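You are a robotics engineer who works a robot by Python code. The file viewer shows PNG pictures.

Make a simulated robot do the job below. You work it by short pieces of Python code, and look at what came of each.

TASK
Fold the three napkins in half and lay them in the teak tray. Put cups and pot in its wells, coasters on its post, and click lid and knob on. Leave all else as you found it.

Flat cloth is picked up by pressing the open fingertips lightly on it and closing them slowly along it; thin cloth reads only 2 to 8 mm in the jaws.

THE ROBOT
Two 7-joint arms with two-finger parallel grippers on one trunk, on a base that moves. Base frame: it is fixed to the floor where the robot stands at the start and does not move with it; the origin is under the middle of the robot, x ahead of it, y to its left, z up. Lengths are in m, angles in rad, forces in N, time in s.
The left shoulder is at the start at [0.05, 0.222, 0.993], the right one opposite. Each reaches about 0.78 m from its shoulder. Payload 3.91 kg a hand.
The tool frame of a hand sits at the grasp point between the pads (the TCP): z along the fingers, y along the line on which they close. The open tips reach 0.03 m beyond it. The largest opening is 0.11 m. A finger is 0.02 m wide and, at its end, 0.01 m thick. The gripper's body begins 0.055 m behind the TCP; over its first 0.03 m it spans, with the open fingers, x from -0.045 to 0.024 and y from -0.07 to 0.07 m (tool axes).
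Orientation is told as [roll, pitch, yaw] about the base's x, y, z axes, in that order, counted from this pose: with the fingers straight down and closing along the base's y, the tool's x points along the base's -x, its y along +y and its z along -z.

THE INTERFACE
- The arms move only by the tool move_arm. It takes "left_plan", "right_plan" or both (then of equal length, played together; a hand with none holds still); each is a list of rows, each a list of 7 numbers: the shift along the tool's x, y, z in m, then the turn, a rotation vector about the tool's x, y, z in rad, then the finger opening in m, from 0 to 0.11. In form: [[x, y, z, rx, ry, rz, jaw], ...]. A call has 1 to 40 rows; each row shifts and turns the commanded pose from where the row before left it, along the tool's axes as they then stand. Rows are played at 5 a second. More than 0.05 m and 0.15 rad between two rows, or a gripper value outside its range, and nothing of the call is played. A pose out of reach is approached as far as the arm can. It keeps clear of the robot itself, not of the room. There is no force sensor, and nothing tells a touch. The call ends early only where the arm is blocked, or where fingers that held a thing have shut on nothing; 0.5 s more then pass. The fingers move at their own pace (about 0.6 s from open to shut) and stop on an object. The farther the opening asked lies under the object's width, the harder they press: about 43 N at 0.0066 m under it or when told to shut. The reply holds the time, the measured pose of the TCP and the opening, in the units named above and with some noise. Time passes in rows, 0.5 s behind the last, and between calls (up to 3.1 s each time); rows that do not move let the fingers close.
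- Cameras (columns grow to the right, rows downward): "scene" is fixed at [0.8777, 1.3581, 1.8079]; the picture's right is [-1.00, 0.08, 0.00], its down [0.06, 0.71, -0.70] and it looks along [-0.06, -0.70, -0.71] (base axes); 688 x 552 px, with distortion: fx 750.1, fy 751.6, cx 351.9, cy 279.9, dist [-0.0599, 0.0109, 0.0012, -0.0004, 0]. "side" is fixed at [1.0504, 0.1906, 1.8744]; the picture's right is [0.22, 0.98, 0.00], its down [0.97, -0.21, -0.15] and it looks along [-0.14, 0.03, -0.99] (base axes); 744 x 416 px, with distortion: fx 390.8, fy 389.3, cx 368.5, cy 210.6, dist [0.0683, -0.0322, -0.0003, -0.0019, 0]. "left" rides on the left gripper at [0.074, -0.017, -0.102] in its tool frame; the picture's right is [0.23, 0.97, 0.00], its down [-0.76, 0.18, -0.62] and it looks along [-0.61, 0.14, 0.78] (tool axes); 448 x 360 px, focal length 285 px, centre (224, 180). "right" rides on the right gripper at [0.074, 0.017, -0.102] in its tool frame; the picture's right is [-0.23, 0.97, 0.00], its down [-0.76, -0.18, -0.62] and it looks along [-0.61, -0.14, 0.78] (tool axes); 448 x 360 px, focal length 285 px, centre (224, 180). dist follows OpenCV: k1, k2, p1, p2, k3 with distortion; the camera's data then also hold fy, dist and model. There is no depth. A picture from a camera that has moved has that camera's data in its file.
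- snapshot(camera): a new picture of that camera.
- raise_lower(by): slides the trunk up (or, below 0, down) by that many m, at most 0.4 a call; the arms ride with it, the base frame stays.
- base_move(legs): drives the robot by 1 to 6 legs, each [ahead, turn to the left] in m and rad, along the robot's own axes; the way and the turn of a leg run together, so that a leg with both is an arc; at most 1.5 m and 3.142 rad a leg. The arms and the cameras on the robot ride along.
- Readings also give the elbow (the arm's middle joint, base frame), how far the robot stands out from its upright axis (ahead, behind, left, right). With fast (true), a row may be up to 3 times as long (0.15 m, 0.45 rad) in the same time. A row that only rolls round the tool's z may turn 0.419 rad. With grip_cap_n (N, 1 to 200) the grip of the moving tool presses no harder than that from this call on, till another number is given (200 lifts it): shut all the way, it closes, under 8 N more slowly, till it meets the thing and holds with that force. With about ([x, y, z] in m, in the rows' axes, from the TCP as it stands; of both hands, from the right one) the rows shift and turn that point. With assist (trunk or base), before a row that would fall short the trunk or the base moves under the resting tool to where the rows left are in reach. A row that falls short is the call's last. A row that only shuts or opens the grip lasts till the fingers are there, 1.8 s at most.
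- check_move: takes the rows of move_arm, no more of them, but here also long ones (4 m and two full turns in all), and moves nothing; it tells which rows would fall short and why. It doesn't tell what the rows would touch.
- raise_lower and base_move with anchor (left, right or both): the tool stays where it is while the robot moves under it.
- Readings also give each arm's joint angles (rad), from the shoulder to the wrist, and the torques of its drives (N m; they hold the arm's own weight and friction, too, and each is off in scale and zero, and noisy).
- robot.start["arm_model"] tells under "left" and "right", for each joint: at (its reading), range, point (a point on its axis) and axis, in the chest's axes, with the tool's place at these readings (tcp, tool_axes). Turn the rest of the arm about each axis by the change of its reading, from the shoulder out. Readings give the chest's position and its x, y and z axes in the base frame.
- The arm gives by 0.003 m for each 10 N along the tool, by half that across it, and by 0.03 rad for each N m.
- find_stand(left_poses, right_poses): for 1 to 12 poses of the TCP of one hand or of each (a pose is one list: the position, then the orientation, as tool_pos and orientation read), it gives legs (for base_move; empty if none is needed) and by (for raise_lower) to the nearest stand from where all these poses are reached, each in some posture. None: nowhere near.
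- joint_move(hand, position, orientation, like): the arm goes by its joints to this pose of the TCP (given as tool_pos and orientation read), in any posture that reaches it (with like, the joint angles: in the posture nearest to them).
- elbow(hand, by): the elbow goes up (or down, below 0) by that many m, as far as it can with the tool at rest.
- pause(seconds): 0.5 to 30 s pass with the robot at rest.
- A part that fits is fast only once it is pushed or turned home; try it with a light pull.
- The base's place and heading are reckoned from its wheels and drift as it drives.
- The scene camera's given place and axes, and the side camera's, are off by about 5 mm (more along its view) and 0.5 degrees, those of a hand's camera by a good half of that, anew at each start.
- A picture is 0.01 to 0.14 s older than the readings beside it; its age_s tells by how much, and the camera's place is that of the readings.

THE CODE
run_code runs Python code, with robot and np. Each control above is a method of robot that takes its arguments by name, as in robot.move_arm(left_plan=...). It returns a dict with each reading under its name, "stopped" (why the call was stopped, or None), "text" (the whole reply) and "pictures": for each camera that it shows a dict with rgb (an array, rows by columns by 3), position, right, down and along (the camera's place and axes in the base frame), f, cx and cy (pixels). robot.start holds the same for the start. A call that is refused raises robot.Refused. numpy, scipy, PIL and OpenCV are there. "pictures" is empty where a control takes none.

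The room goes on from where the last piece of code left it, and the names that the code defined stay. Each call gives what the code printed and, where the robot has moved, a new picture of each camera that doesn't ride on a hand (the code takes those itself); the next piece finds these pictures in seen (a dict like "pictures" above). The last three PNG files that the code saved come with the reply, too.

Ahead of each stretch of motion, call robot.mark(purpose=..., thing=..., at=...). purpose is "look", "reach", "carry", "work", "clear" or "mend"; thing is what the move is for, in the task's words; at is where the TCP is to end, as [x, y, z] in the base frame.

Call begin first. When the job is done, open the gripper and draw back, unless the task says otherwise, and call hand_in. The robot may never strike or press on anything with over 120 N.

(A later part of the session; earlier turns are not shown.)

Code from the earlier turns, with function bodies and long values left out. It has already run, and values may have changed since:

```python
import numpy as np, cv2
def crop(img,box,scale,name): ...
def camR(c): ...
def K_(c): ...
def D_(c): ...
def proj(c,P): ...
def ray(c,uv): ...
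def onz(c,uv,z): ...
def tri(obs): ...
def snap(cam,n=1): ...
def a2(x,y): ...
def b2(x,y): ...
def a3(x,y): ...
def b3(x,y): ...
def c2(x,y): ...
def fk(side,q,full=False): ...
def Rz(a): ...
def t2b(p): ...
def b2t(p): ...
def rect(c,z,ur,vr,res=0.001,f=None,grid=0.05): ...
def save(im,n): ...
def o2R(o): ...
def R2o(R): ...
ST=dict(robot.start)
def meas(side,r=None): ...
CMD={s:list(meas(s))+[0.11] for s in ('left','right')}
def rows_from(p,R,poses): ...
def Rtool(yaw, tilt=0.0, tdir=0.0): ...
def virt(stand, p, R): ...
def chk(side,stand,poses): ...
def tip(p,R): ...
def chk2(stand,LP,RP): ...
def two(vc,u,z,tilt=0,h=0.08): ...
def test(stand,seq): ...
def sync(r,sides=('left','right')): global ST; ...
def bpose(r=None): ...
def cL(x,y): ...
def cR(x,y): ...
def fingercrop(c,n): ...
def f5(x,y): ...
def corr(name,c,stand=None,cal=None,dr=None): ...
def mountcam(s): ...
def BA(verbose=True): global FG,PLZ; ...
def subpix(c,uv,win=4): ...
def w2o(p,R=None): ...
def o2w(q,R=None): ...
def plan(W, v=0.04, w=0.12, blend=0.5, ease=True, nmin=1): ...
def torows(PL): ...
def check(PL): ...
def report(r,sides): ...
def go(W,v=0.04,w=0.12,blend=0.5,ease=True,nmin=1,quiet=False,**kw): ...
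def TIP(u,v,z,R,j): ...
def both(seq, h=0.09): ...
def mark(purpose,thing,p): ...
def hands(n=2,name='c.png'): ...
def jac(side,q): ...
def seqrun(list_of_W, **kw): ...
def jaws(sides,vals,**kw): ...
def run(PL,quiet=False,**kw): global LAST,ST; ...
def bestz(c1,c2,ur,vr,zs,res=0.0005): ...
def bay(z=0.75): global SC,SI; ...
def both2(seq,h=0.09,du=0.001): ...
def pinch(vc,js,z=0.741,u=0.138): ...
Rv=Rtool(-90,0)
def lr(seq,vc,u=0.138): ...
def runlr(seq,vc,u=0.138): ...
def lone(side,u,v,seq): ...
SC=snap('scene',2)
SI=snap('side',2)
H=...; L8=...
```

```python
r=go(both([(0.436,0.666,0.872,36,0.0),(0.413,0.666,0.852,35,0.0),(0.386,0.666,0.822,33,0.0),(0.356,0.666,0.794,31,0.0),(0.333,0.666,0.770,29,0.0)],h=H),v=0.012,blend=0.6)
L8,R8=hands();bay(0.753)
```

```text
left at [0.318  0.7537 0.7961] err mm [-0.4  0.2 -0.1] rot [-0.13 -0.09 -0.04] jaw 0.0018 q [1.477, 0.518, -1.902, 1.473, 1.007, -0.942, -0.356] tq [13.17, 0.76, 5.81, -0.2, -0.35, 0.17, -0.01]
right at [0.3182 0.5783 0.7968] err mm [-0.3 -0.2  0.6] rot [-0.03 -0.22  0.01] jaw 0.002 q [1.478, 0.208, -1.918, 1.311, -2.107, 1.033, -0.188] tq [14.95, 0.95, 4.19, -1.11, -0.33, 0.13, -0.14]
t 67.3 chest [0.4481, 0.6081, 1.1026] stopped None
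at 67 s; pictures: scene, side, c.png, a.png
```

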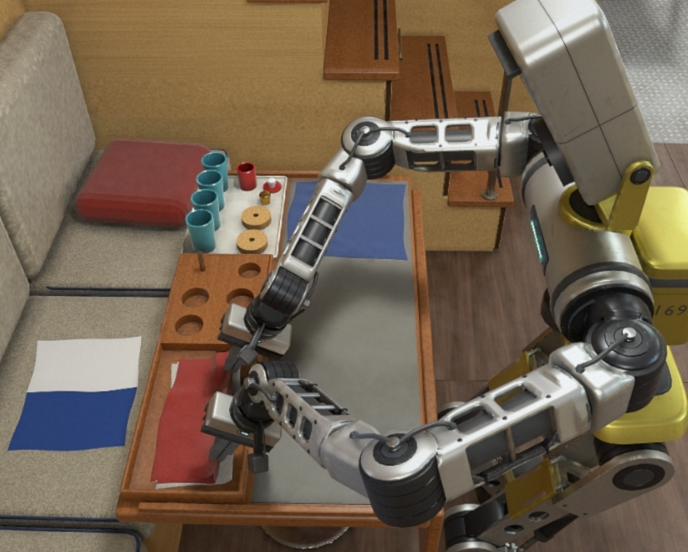

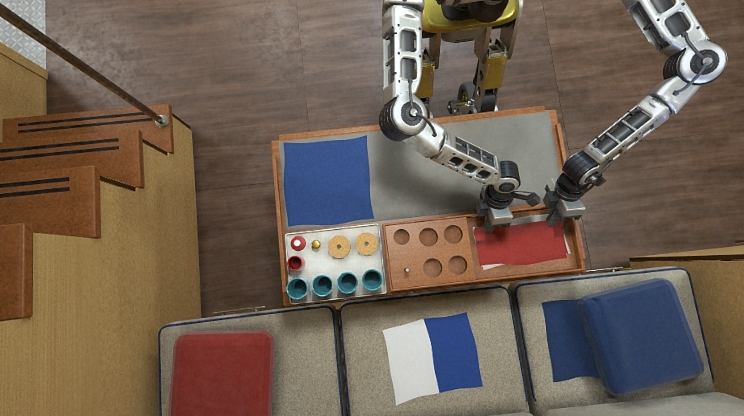

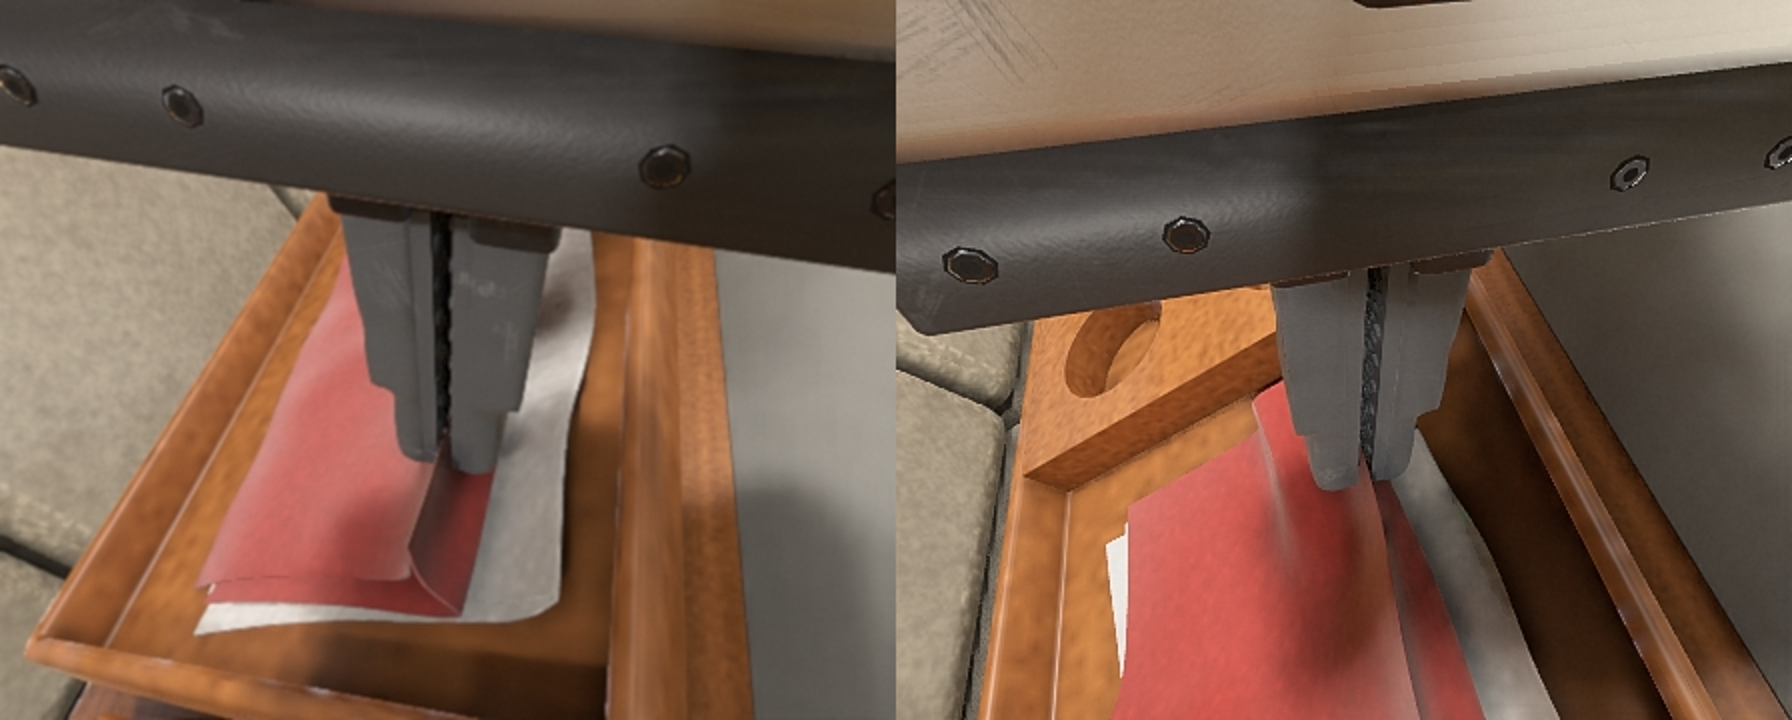

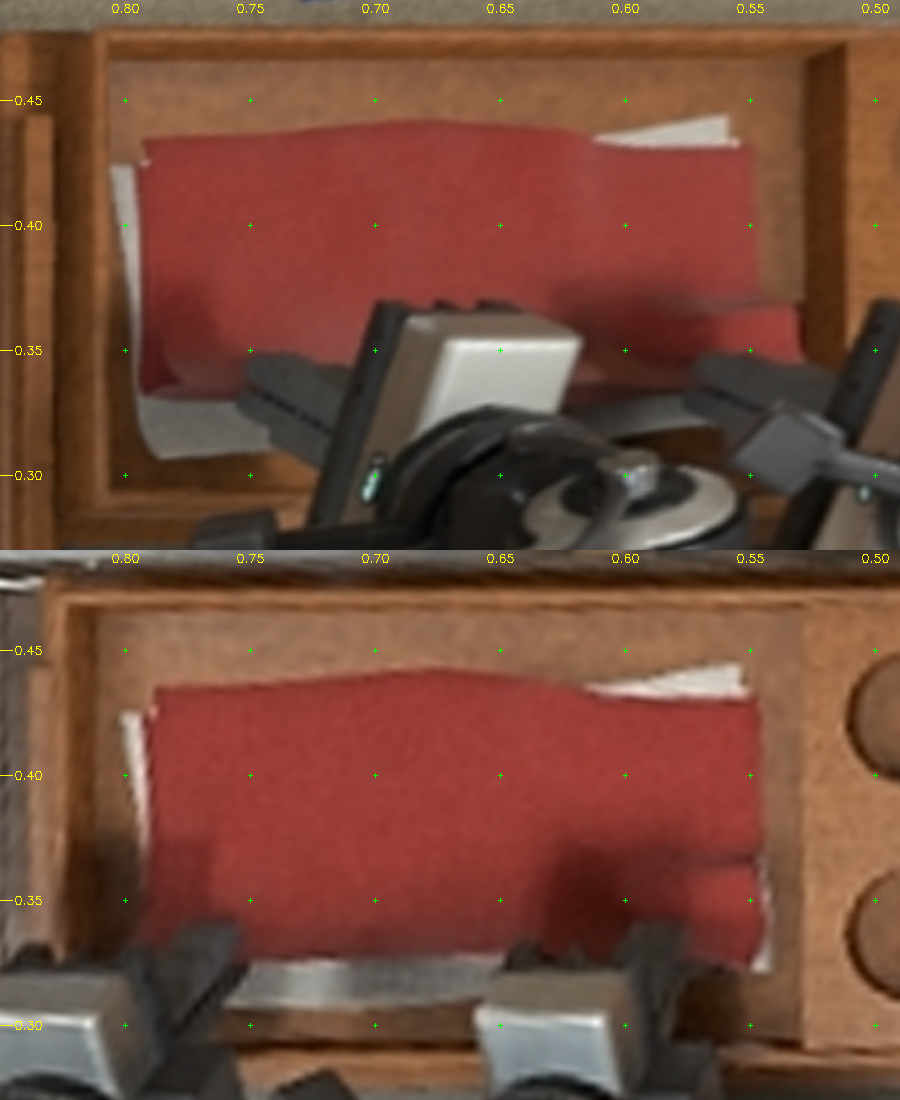

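```python
r=go(both([(0.316,0.667,0.769,30,0.0)],h=H),v=0.007,ease=False)
L9,R9=hands(name='b.png')
mark('clear','red napkin',[0.26,0.57,0.86])
r=seqrun([(both([(0.316,0.667,0.770,30,0.012)],h=H),dict(ease=False)),(both([(0.316,0.667,0.771,30,0.012)],h=H),dict(ease=False)),
          (both([(0.306,0.667,0.786,29,0.014)],h=H),dict(v=0.008,ease=False)),(both([(0.265,0.66,0.835,20,0.04)],h=0.09),dict(v=0.03,ease=False))])
L8,R8=hands();bay(0.753)
```

```text
left at [0.3007 0.7549 0.7953] err mm [-0.3  0.4  0.3] rot [-0.19 -0.17 -0.1 ] jaw 0.0018 q [1.473, 0.56, -1.909, 1.573, 0.932, -0.962, -0.276] tq [13.3, 0.46, 5.71, -0.4, -0.36, 0.04, 0.01]
right at [0.3011 0.5789 0.7958] err mm [ 0.1 -0.6  0.8] rot [ 0.11 -0.04  0.01] jaw 0.002 q [1.484, 0.232, -1.93, 1.405, -2.162, 1.058, -0.105] tq [14.1, 0.38, 4.38, -1.05, -0.35, 0.21, -0.12]
t 68.4 chest [0.4481, 0.6081, 1.1026] stopped None
left at [0.2542 0.7498 0.8639] err mm [-0.5 -0.2  0.7] rot [-0.16 -0.38  0.01] jaw 0.0398 q [1.648, 0.625, -1.866, 1.747, 1.246, -1.164, -0.365] tq [11.44, -0.86, 5.92, -0.76, -0.36, 0.17, -0.01]
right at [0.2546 0.5693 0.8638] err mm [-0.2 -0.7  0.6] rot [0.13 0.16 0.01] jaw 0.0405 q [1.635, 0.332, -1.845, 1.604, -1.869, 1.23, -0.19] tq [13.18, 0.29, 4.82, -1.26, -0.33, 0.08, -0.05]
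t 70.6 chest [0.4481, 0.6081, 1.1013] stopped None
at 71 s; pictures: scene, side, b.png, c.png, a.png
```

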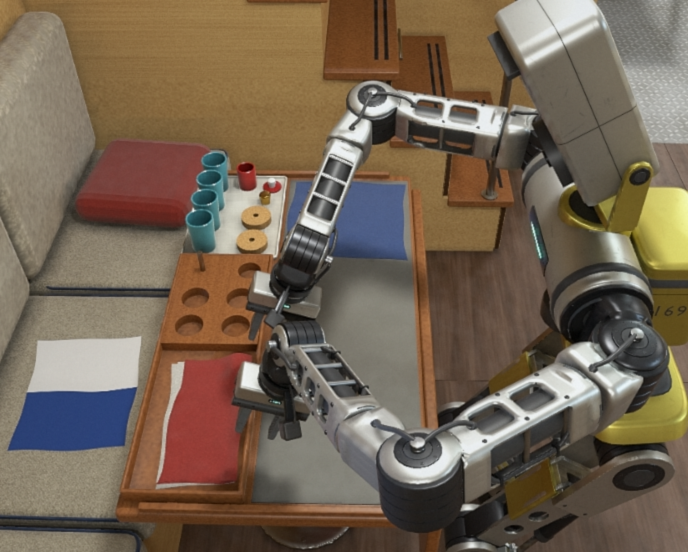

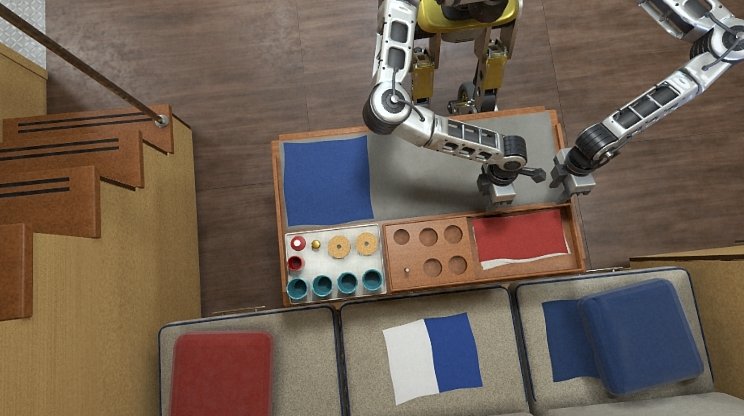

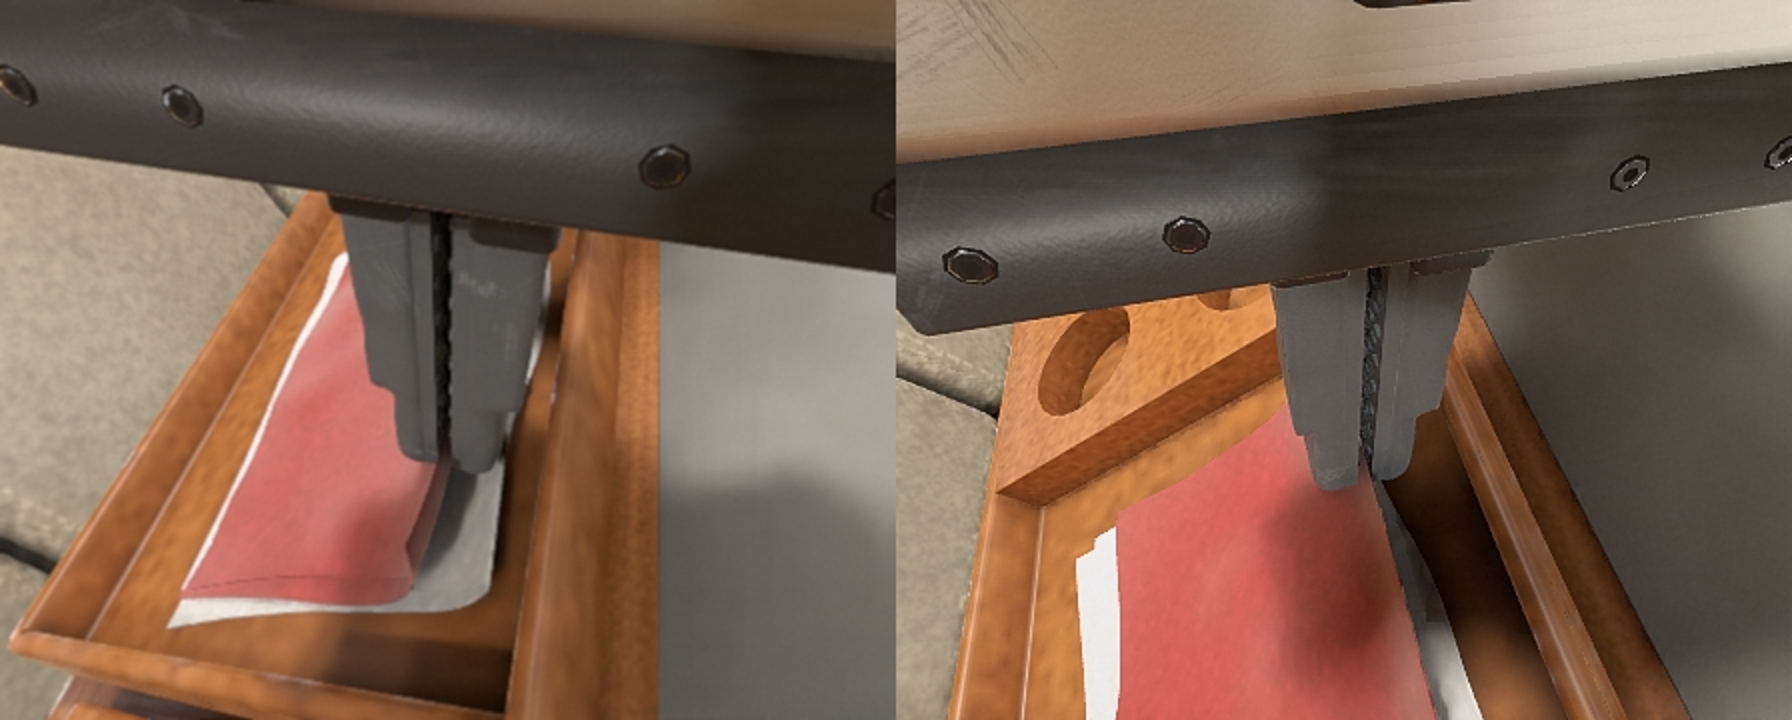

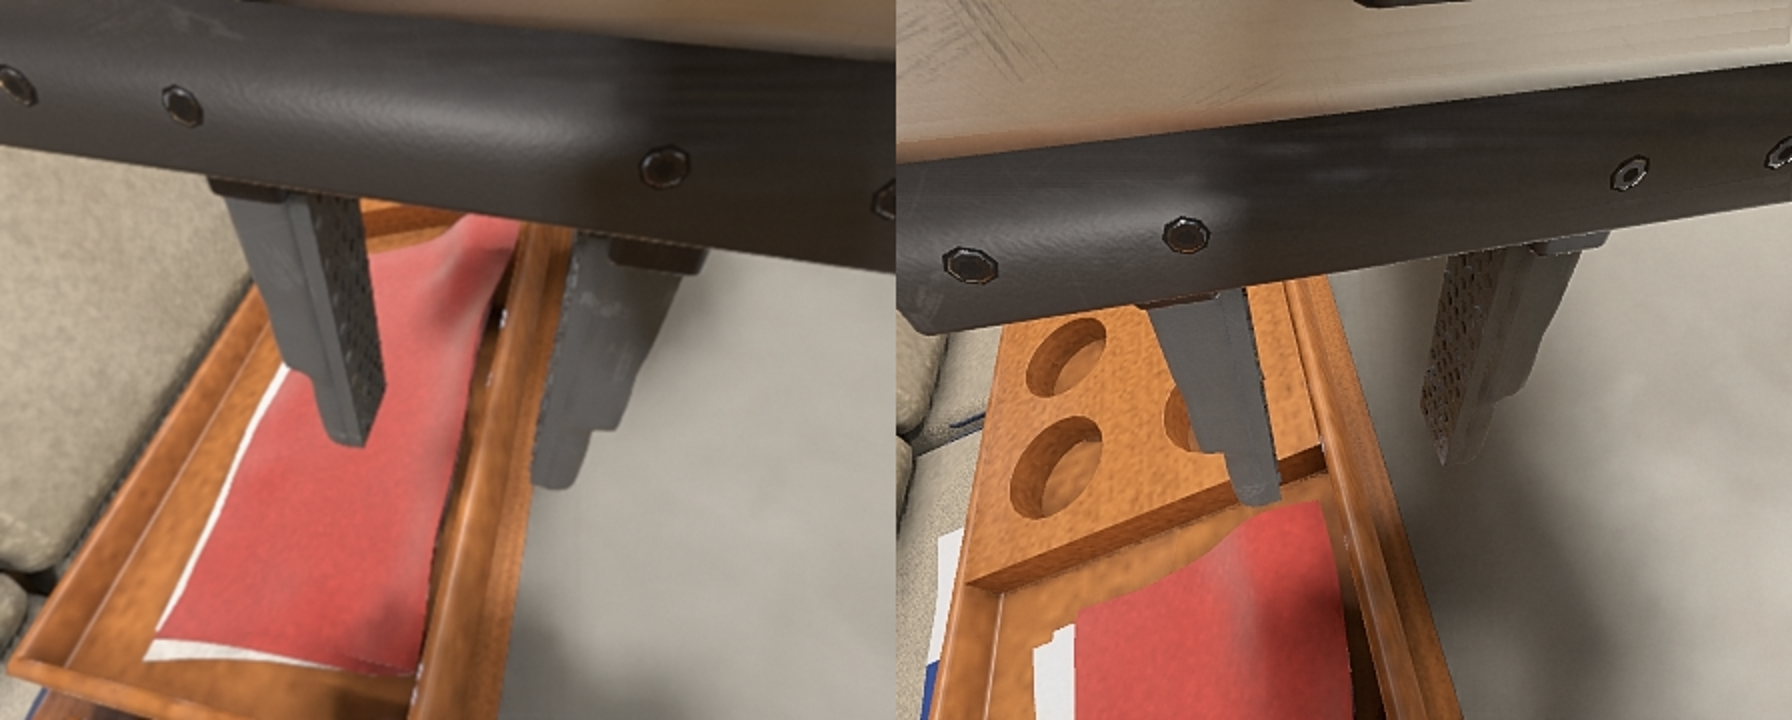

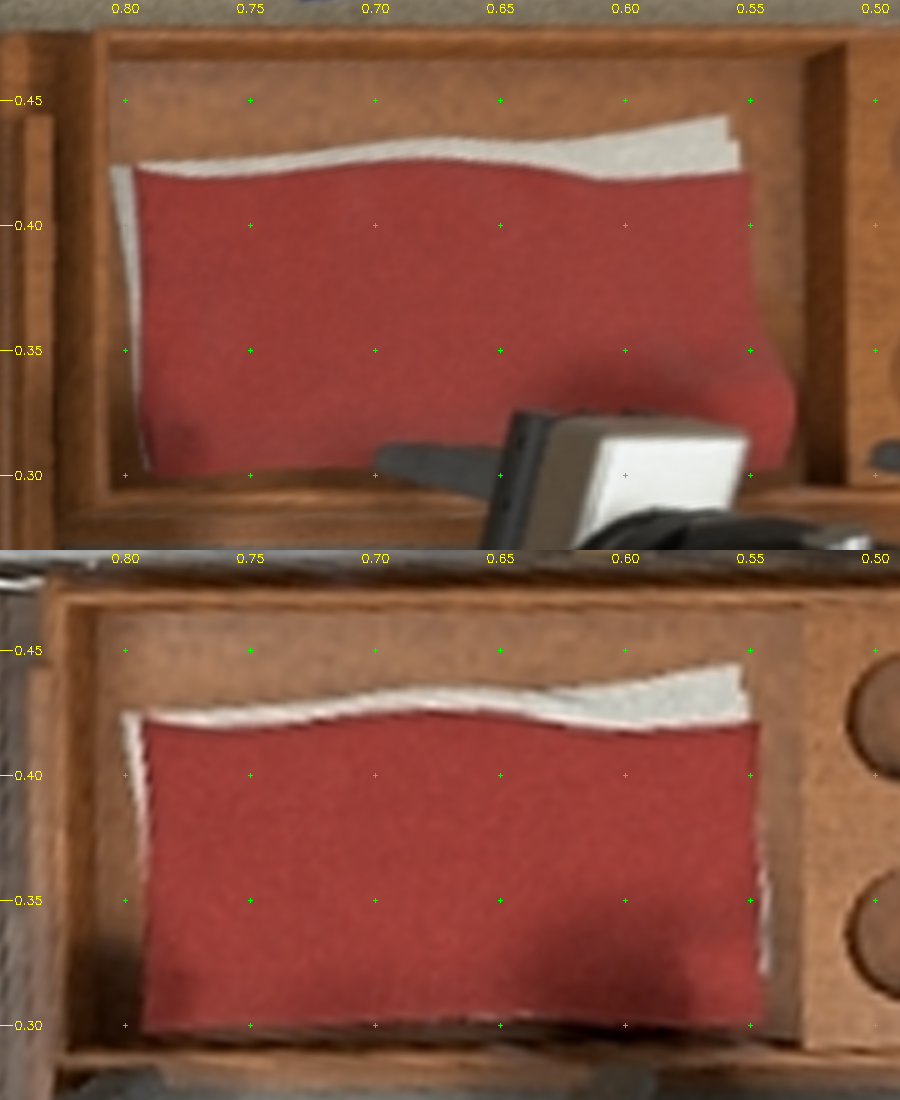

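```python
for vl in (0.41,0.43,0.45):
    print(vl,check({'left':[w2o(*TIP(0.139,vl,z,Rv,0)[:2])+(0.05,) for z in (0.78,0.74,0.8)],'right':[w2o(*TIP(0.139,vl-0.176,z,Rv,0)[:2])+(0.05,) for z in (0.78,0.74,0.8)]})[:200])
mark('reach','blue napkin',[0.139,0.235,0.773])
r=seqrun([({'right':[TIP(0.145,0.245,0.79,Rv,0.11),TIP(0.139,0.235,0.752,Rv,0.11)]},dict(v=0.045)),({'right':[TIP(0.139,0.235,0.7415,Rv,0.11)]},dict(v=0.004,ease=False))])
```

```text
0.41 left hand would fall short: row 1, 2, 3 (row 1: joint 2 at its end (1 is at the shoulder); short by 0.01 m and 0.017 rad; no clear posture reaches the last pose from here; it does with the base 0.1 m 
0.43 every row is in reach
0.45 every row is in reach
right at [0.1384 0.234  0.7733] err mm [-0.6 -1.   1.8] rot [-0.13 -0.1  -0.04] jaw 0.11 q [1.525, 1.264, -1.988, 1.81, -1.703, 1.127, -0.972] tq [7.17, 0.63, 3.49, -0.45, 0.03, -0.02, -0.1]
t 73.5 chest [0.4477, 0.6084, 1.1018] stopped None
at 73 s; pictures: scene, side
```

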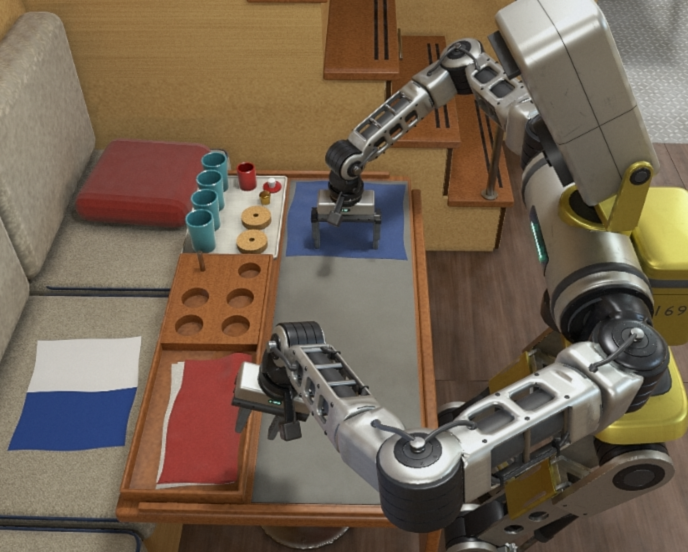

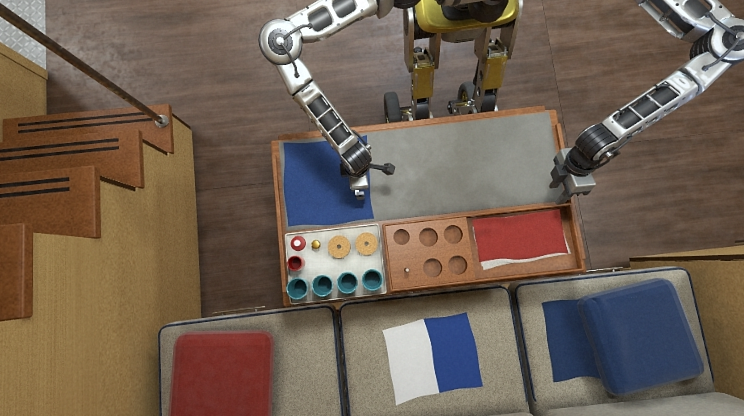

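```python
def bluebox():
    c=corr('scene',snap('scene',1));im=rect(c,0.7427,(-0.01,0.28),(0.0,0.62),0.001,grid=None).astype(int)
    m=(im[...,2]-im[...,0]>25)
    out=[]
    for u in (0.035,0.245):
        row=m[int((0.28-u)/0.001)];i=np.where(row)[0];out.append((round(0.62-i.max()*0.001,3),round(0.62-i.min()*0.001,3)))
    return out
b0=bluebox();print(b0)
mark('carry','blue napkin',[0.139,0.47,0.773])
r=go({'right':[TIP(0.139,0.305,0.7415,Rv,0.11)]},v=0.018)
b1=bluebox();print(b1)
if all(abs(b1[i][0]-b0[i][0]-0.07)<0.012 for i in (0,1)):
    r=go({'right':[TIP(0.139,0.47,0.7415,Rv,0.11)]},v=0.022);print(bluebox())
SC=snap('scene',2);SI=snap('side',2)
save(np.hstack([rect(corr('scene',SC),0.7427,(-0.02,0.3),(0.2,0.55),0.0005),rect(corr('side',SI),0.7427,(-0.02,0.3),(0.2,0.55),0.0005)]),'a.png')
```

```text
[(np.float64(0.028), np.float64(0.272)), (np.float64(0.021), np.float64(0.264))]
right at [0.1391 0.3028 0.7734] err mm [ 0.1 -2.2  1.9] rot [-0.41 -0.07 -0.04] jaw 0.11 q [1.552, 1.119, -2.023, 1.902, -1.749, 1.136, -0.726] tq [7.13, -0.69, 3.5, 1.34, 0.42, -0.64, 0.01]
t 74.8 chest [0.4478, 0.6081, 1.1] stopped None
[(np.float64(0.093), np.float64(0.334)), (np.float64(0.087), np.float64(0.329))]
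right at [0.1391 0.4671 0.7734] err mm [ 0.1 -2.9  1.9] rot [-0.4   0.05 -0.04] jaw 0.11 q [1.506, 0.661, -1.955, 1.895, -1.766, 1.194, -0.269] tq [9.45, -0.9, 4.18, 0.18, 0.04, -0.74, -0.04]
t 77.0 chest [0.4477, 0.608, 1.0978] stopped None
[(np.float64(0.247), np.float64(0.491)), (np.float64(0.251), np.float64(0.446))]
at 77 s; pictures: scene, side, a.png
```

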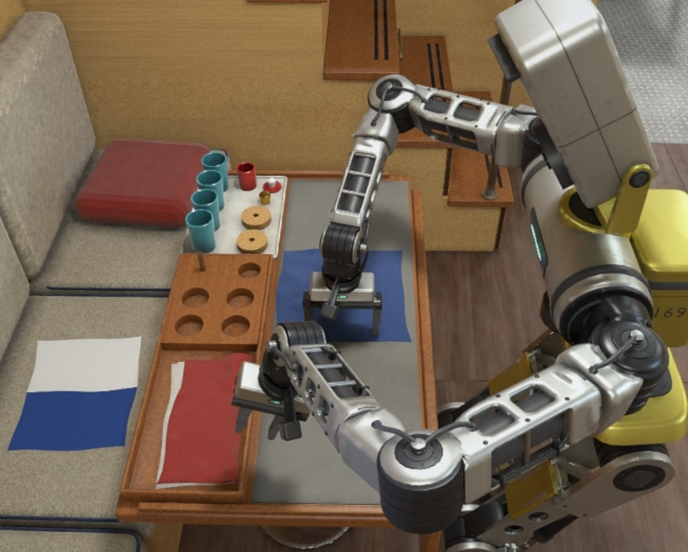

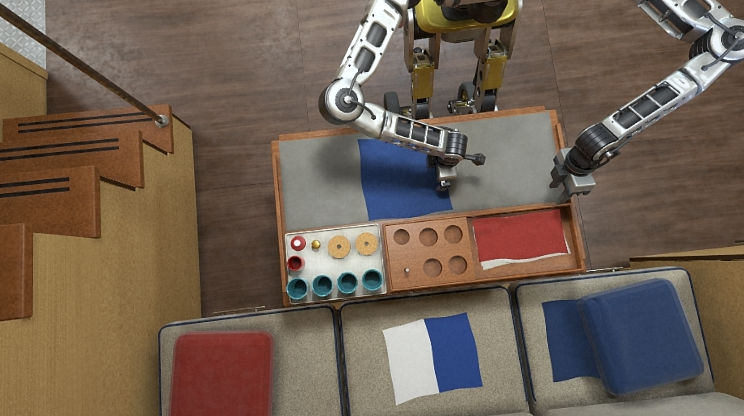

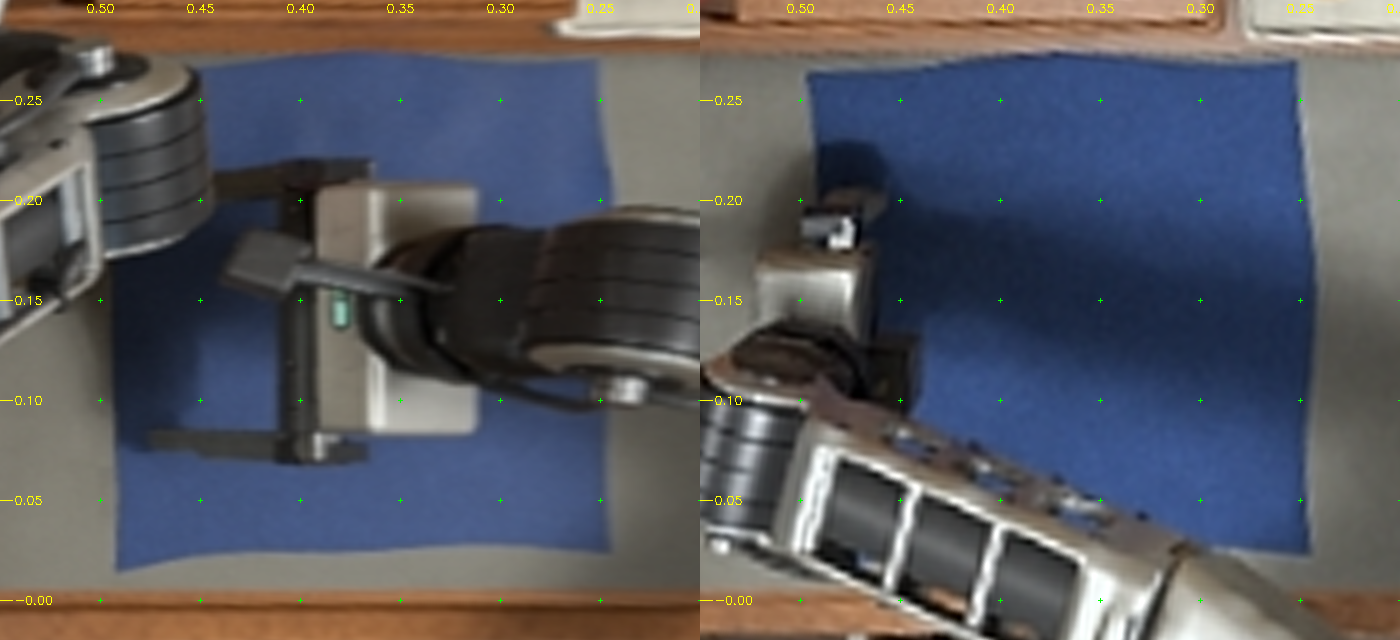

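```python
UR,VR,UL,VL=0.1485,0.280,0.142,0.456
mark('reach','blue napkin',[UR,VR,0.773])
pl=o2w(*CMD['left'][:2])
r=seqrun([({'right':[TIP(0.139,0.468,0.765,Rv,0.105),TIP(0.146,0.30,0.775,Rv,0.046),TIP(UR,VR,0.752,Rv,0.044)],
            'left':[TIP(0.25,0.735,0.83,Rtool(-90,18),0.042),TIP(0.146,0.49,0.785,Rv,0.05),TIP(UL,VL,0.762,Rv,0.05)]},dict(v=0.042)),
          ({'right':[TIP(UR,VR,0.741,Rv,0.044)],'left':[TIP(UL,VL,0.752,Rv,0.05)]},dict(v=0.004,ease=False))])
mark('work','blue napkin',[UR,VR,0.773])
r=lone('right',UR,VR,[(0.741,j) for j in (0.040,0.036,0.032,0.028,0.024,0.020,0.016)])
L8,R8=hands()
```

```text
right at [0.1477 0.2793 0.7733] err mm [-0.8 -0.7  2.3] rot [-0.2  -0.21  0.13] jaw 0.0422 q [1.553, 1.15, -2.021, 1.841, -1.716, 1.124, -0.827] tq [8.26, 1.03, 3.03, 0.24, -0.01, -0.07, -0.03]
left at [0.1418 0.4554 0.7823] err mm [-0.2 -0.6  0.3] rot [ 0.08 -0.3   0.13] jaw 0.0497 q [1.382, -0.297, -1.81, 1.066, 1.492, -1.325, -0.192] tq [11.74, -1.76, 5.03, 0.33, -0.06, -0.03, 0.08]
t 79.9 chest [0.4477, 0.6083, 1.1009] stopped None
right at [0.1485 0.2795 0.7733] err mm [ 0.  -0.5  2.3] rot [-0.13 -0.1   0.24] jaw 0.015 q [1.552, 1.148, -2.019, 1.838, -1.714, 1.124, -0.833] tq [8.14, 0.12, 3.08, -0.02, -0.08, -0.1, -0.05]
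t 82.9 chest [0.4478, 0.6083, 1.1009] stopped None
at 83 s; pictures: scene, side, c.png
```

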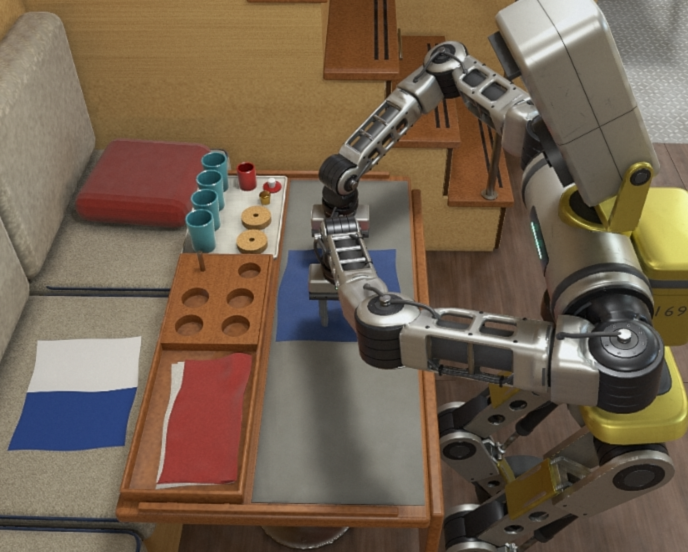

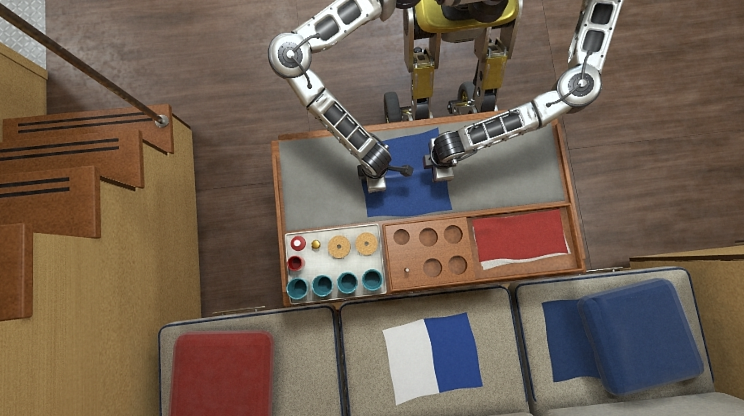

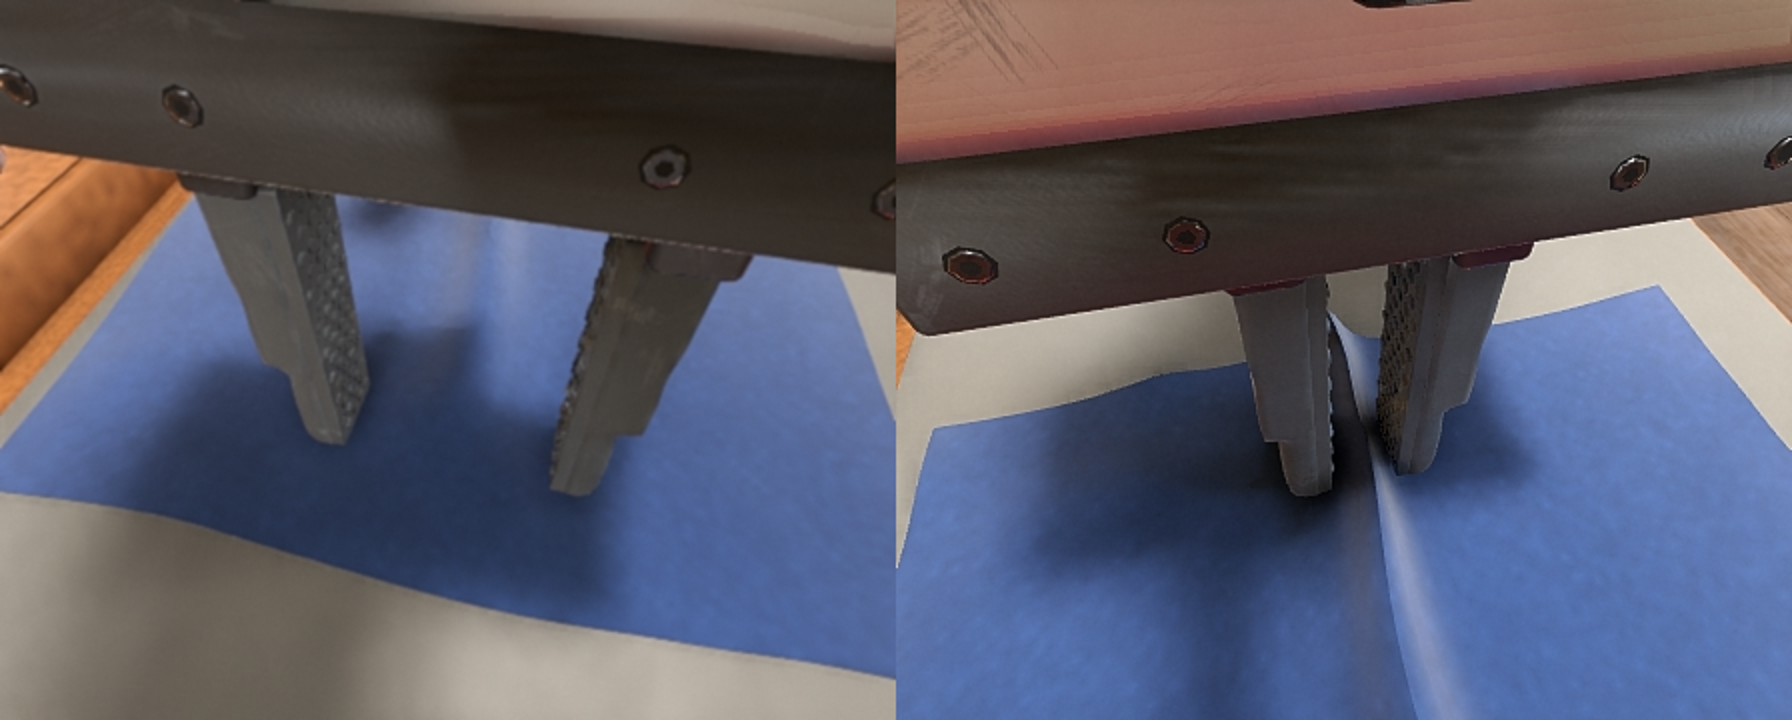

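```python
r=lone('right',UR,VR,[(0.7415,0.011),(0.742,0.006),(0.743,0.0),(0.7435,0.0),(0.750,0.0),(0.756,0.0)])
UL,VL=0.143,0.453
mark('work','blue napkin',[UL,VL,0.773])
r=lone('left',UL,VL,[(0.746,0.05),(0.7405,0.05)]+[(0.7405,j) for j in (0.046,0.041,0.036,0.031,0.026,0.021,0.016)])
L8,R8=hands()
SC=snap('scene',2);SI=snap('side',2)
save(np.hstack([rect(corr('scene',SC),0.7427,(-0.02,0.3),(0.2,0.55),0.0005),rect(corr('side',SI),0.7427,(-0.02,0.3),(0.2,0.55),0.0005)]),'a.png')
```

```text
right at [0.1483 0.279  0.7864] err mm [-0.2 -1.   0.4] rot [-0.25 -0.14 -0.16] jaw 0.002 q [1.576, 1.168, -2.002, 1.861, -1.703, 1.161, -0.827] tq [9.63, 0.84, 4.27, -0.09, 0.06, 0.22, -0.12]
t 85.0 chest [0.4481, 0.6081, 1.1009] stopped None
left at [0.1426 0.4525 0.7733] err mm [-0.4 -0.5  2.8] rot [-0.42 -0.12 -0.1 ] jaw 0.0143 q [1.358, -0.307, -1.815, 1.038, 1.48, -1.309, -0.209] tq [9.78, -1.49, 3.95, -0.13, -0.14, -0.19, -0.07]
t 88.0 chest [0.4478, 0.6081, 1.1009] stopped None
at 88 s; pictures: scene, side, c.png, a.png
```

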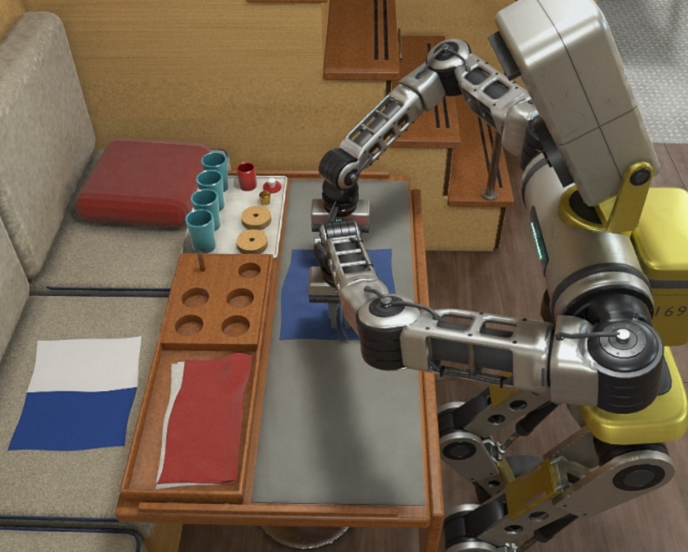

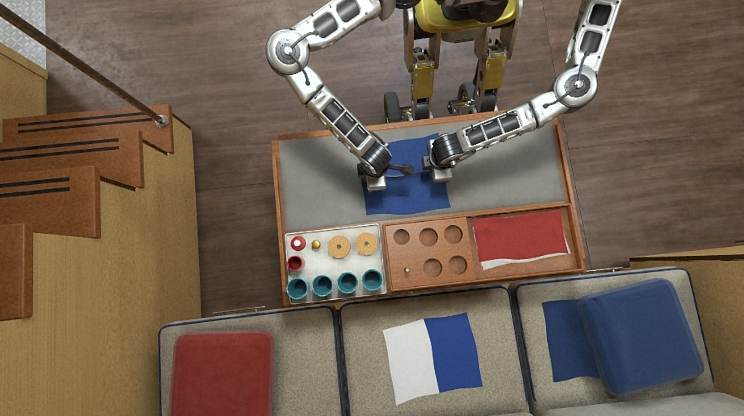

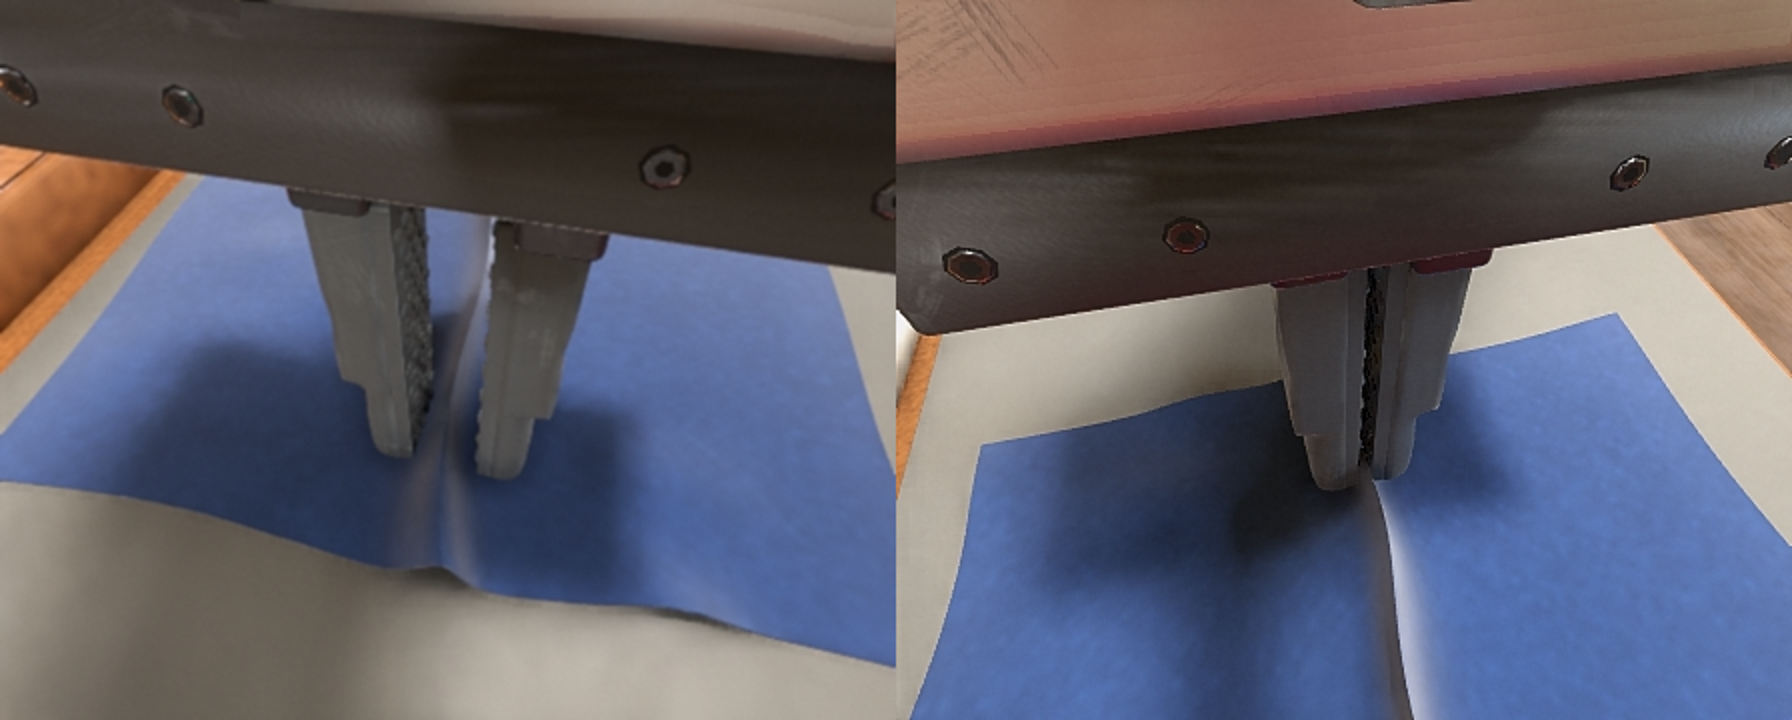

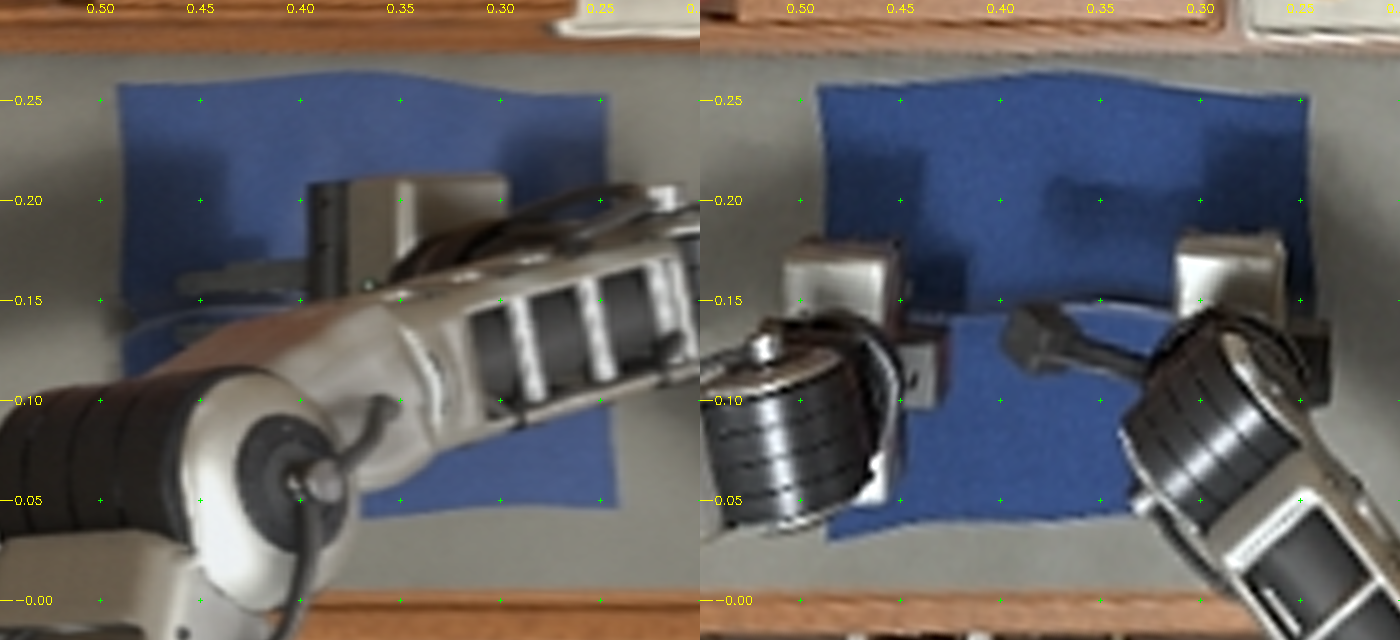

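```python
r=lone('left',UL,VL,[(0.7405,0.011),(0.741,0.006),(0.7425,0.0),(0.7435,0.0)])
print(ST['left_gripper_width'],ST['right_gripper_width'])
if ST['left_gripper_width']>0.001 and ST['right_gripper_width']>0.001:
    mark('carry','blue napkin',[0.315,0.58,0.80])
    H=0.087
    r=go(both([(0.146,0.3665,0.80,0,0.0),(0.148,0.39,0.895,0,0.0),(0.26,0.55,0.905,14,0.0),(0.452,0.667,0.908,36,0.0)],h=H),v=0.027,blend=0.8)
    L8,R8=hands()
```

```text
left at [0.1432 0.4526 0.7743] err mm [ 0.2 -0.4  0.8] rot [ 0.    0.   -0.04] jaw 0.0018 q [1.36, -0.312, -1.812, 1.028, 1.485, -1.318, -0.215] tq [11.49, -1.63, 5.02, 0.32, -0.04, -0.1, 0.01]
t 89.6 chest [0.448, 0.6081, 1.1009] stopped None
0.0018 0.002
left at [0.4334 0.7545 0.933 ] err mm [-0.9  0.5  0.7] rot [-0.13 -0.08 -0.16] jaw 0.0018 q [1.599, 0.335, -1.691, 0.995, 1.227, -1.002, -0.796] tq [15.72, 0.89, 4.75, -0.34, -0.53, 0.3, 0.03]
right at [0.4339 0.5789 0.9326] err mm [-0.5 -1.1  0.3] rot [-0.01 -0.1  -0.04] jaw 0.002 q [1.635, 0.023, -1.812, 0.77, -1.843, 1.018, -0.656] tq [16.76, 1.49, 2.59, -1.68, -0.54, -0.26, -0.06]
t 94.5 chest [0.448, 0.608, 1.102] stopped None
at 96 s; pictures: scene, side, c.png
```

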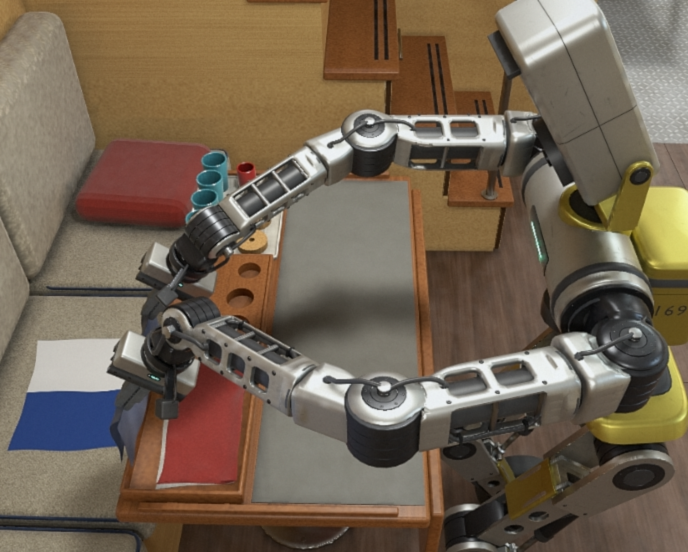

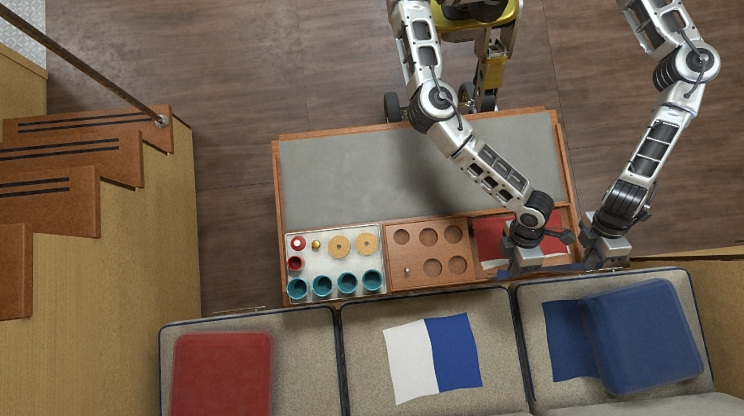

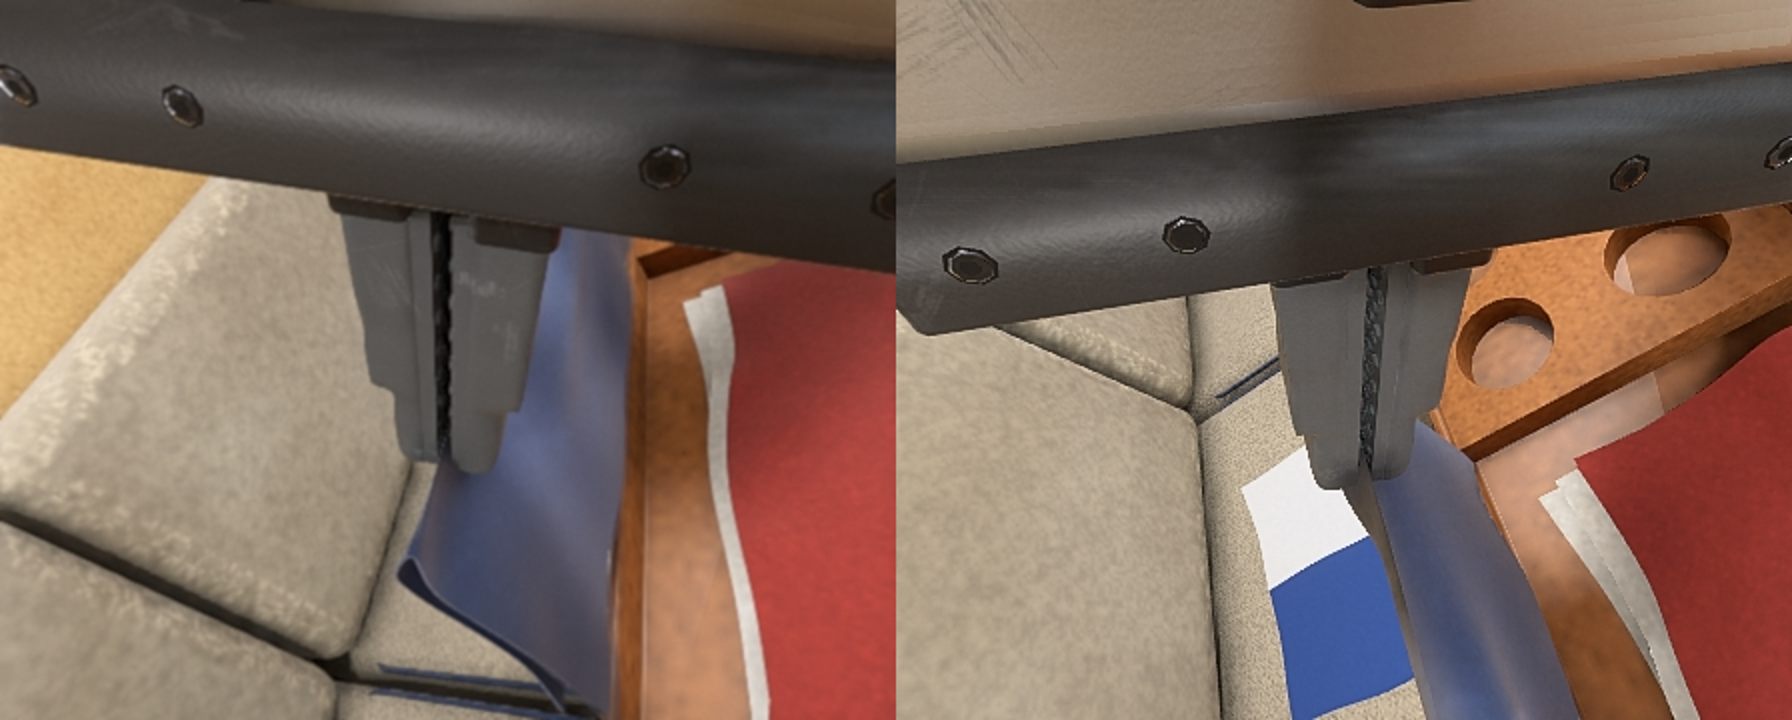

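```python
r=go(both([(0.440,0.667,0.875,36,0.0),(0.418,0.667,0.855,35,0.0),(0.391,0.667,0.826,33,0.0),(0.360,0.667,0.799,31,0.0),(0.330,0.667,0.776,30,0.0)],h=H),v=0.012,blend=0.6)
L8,R8=hands();bay(0.756)
```

```text
left at [0.3147 0.754  0.8024] err mm [-0.3  0.   0.4] rot [-0.15 -0.29  0.01] jaw 0.0018 q [1.433, 0.55, -1.822, 1.515, 0.944, -0.993, -0.356] tq [12.84, 0.2, 5.86, 0.05, -0.37, 0.13, -0.04]
right at [0.3147 0.579  0.8021] err mm [-0.3 -1.   0.1] rot [ 0.02  0.2  -0.1 ] jaw 0.002 q [1.517, 0.206, -1.958, 1.346, -2.098, 1.023, -0.145] tq [14.54, 0.12, 4.48, -1.45, -0.37, 0.16, -0.12]
t 100.0 chest [0.4481, 0.6081, 1.1025] stopped None
at 100 s; pictures: scene, side, c.png, a.png
```

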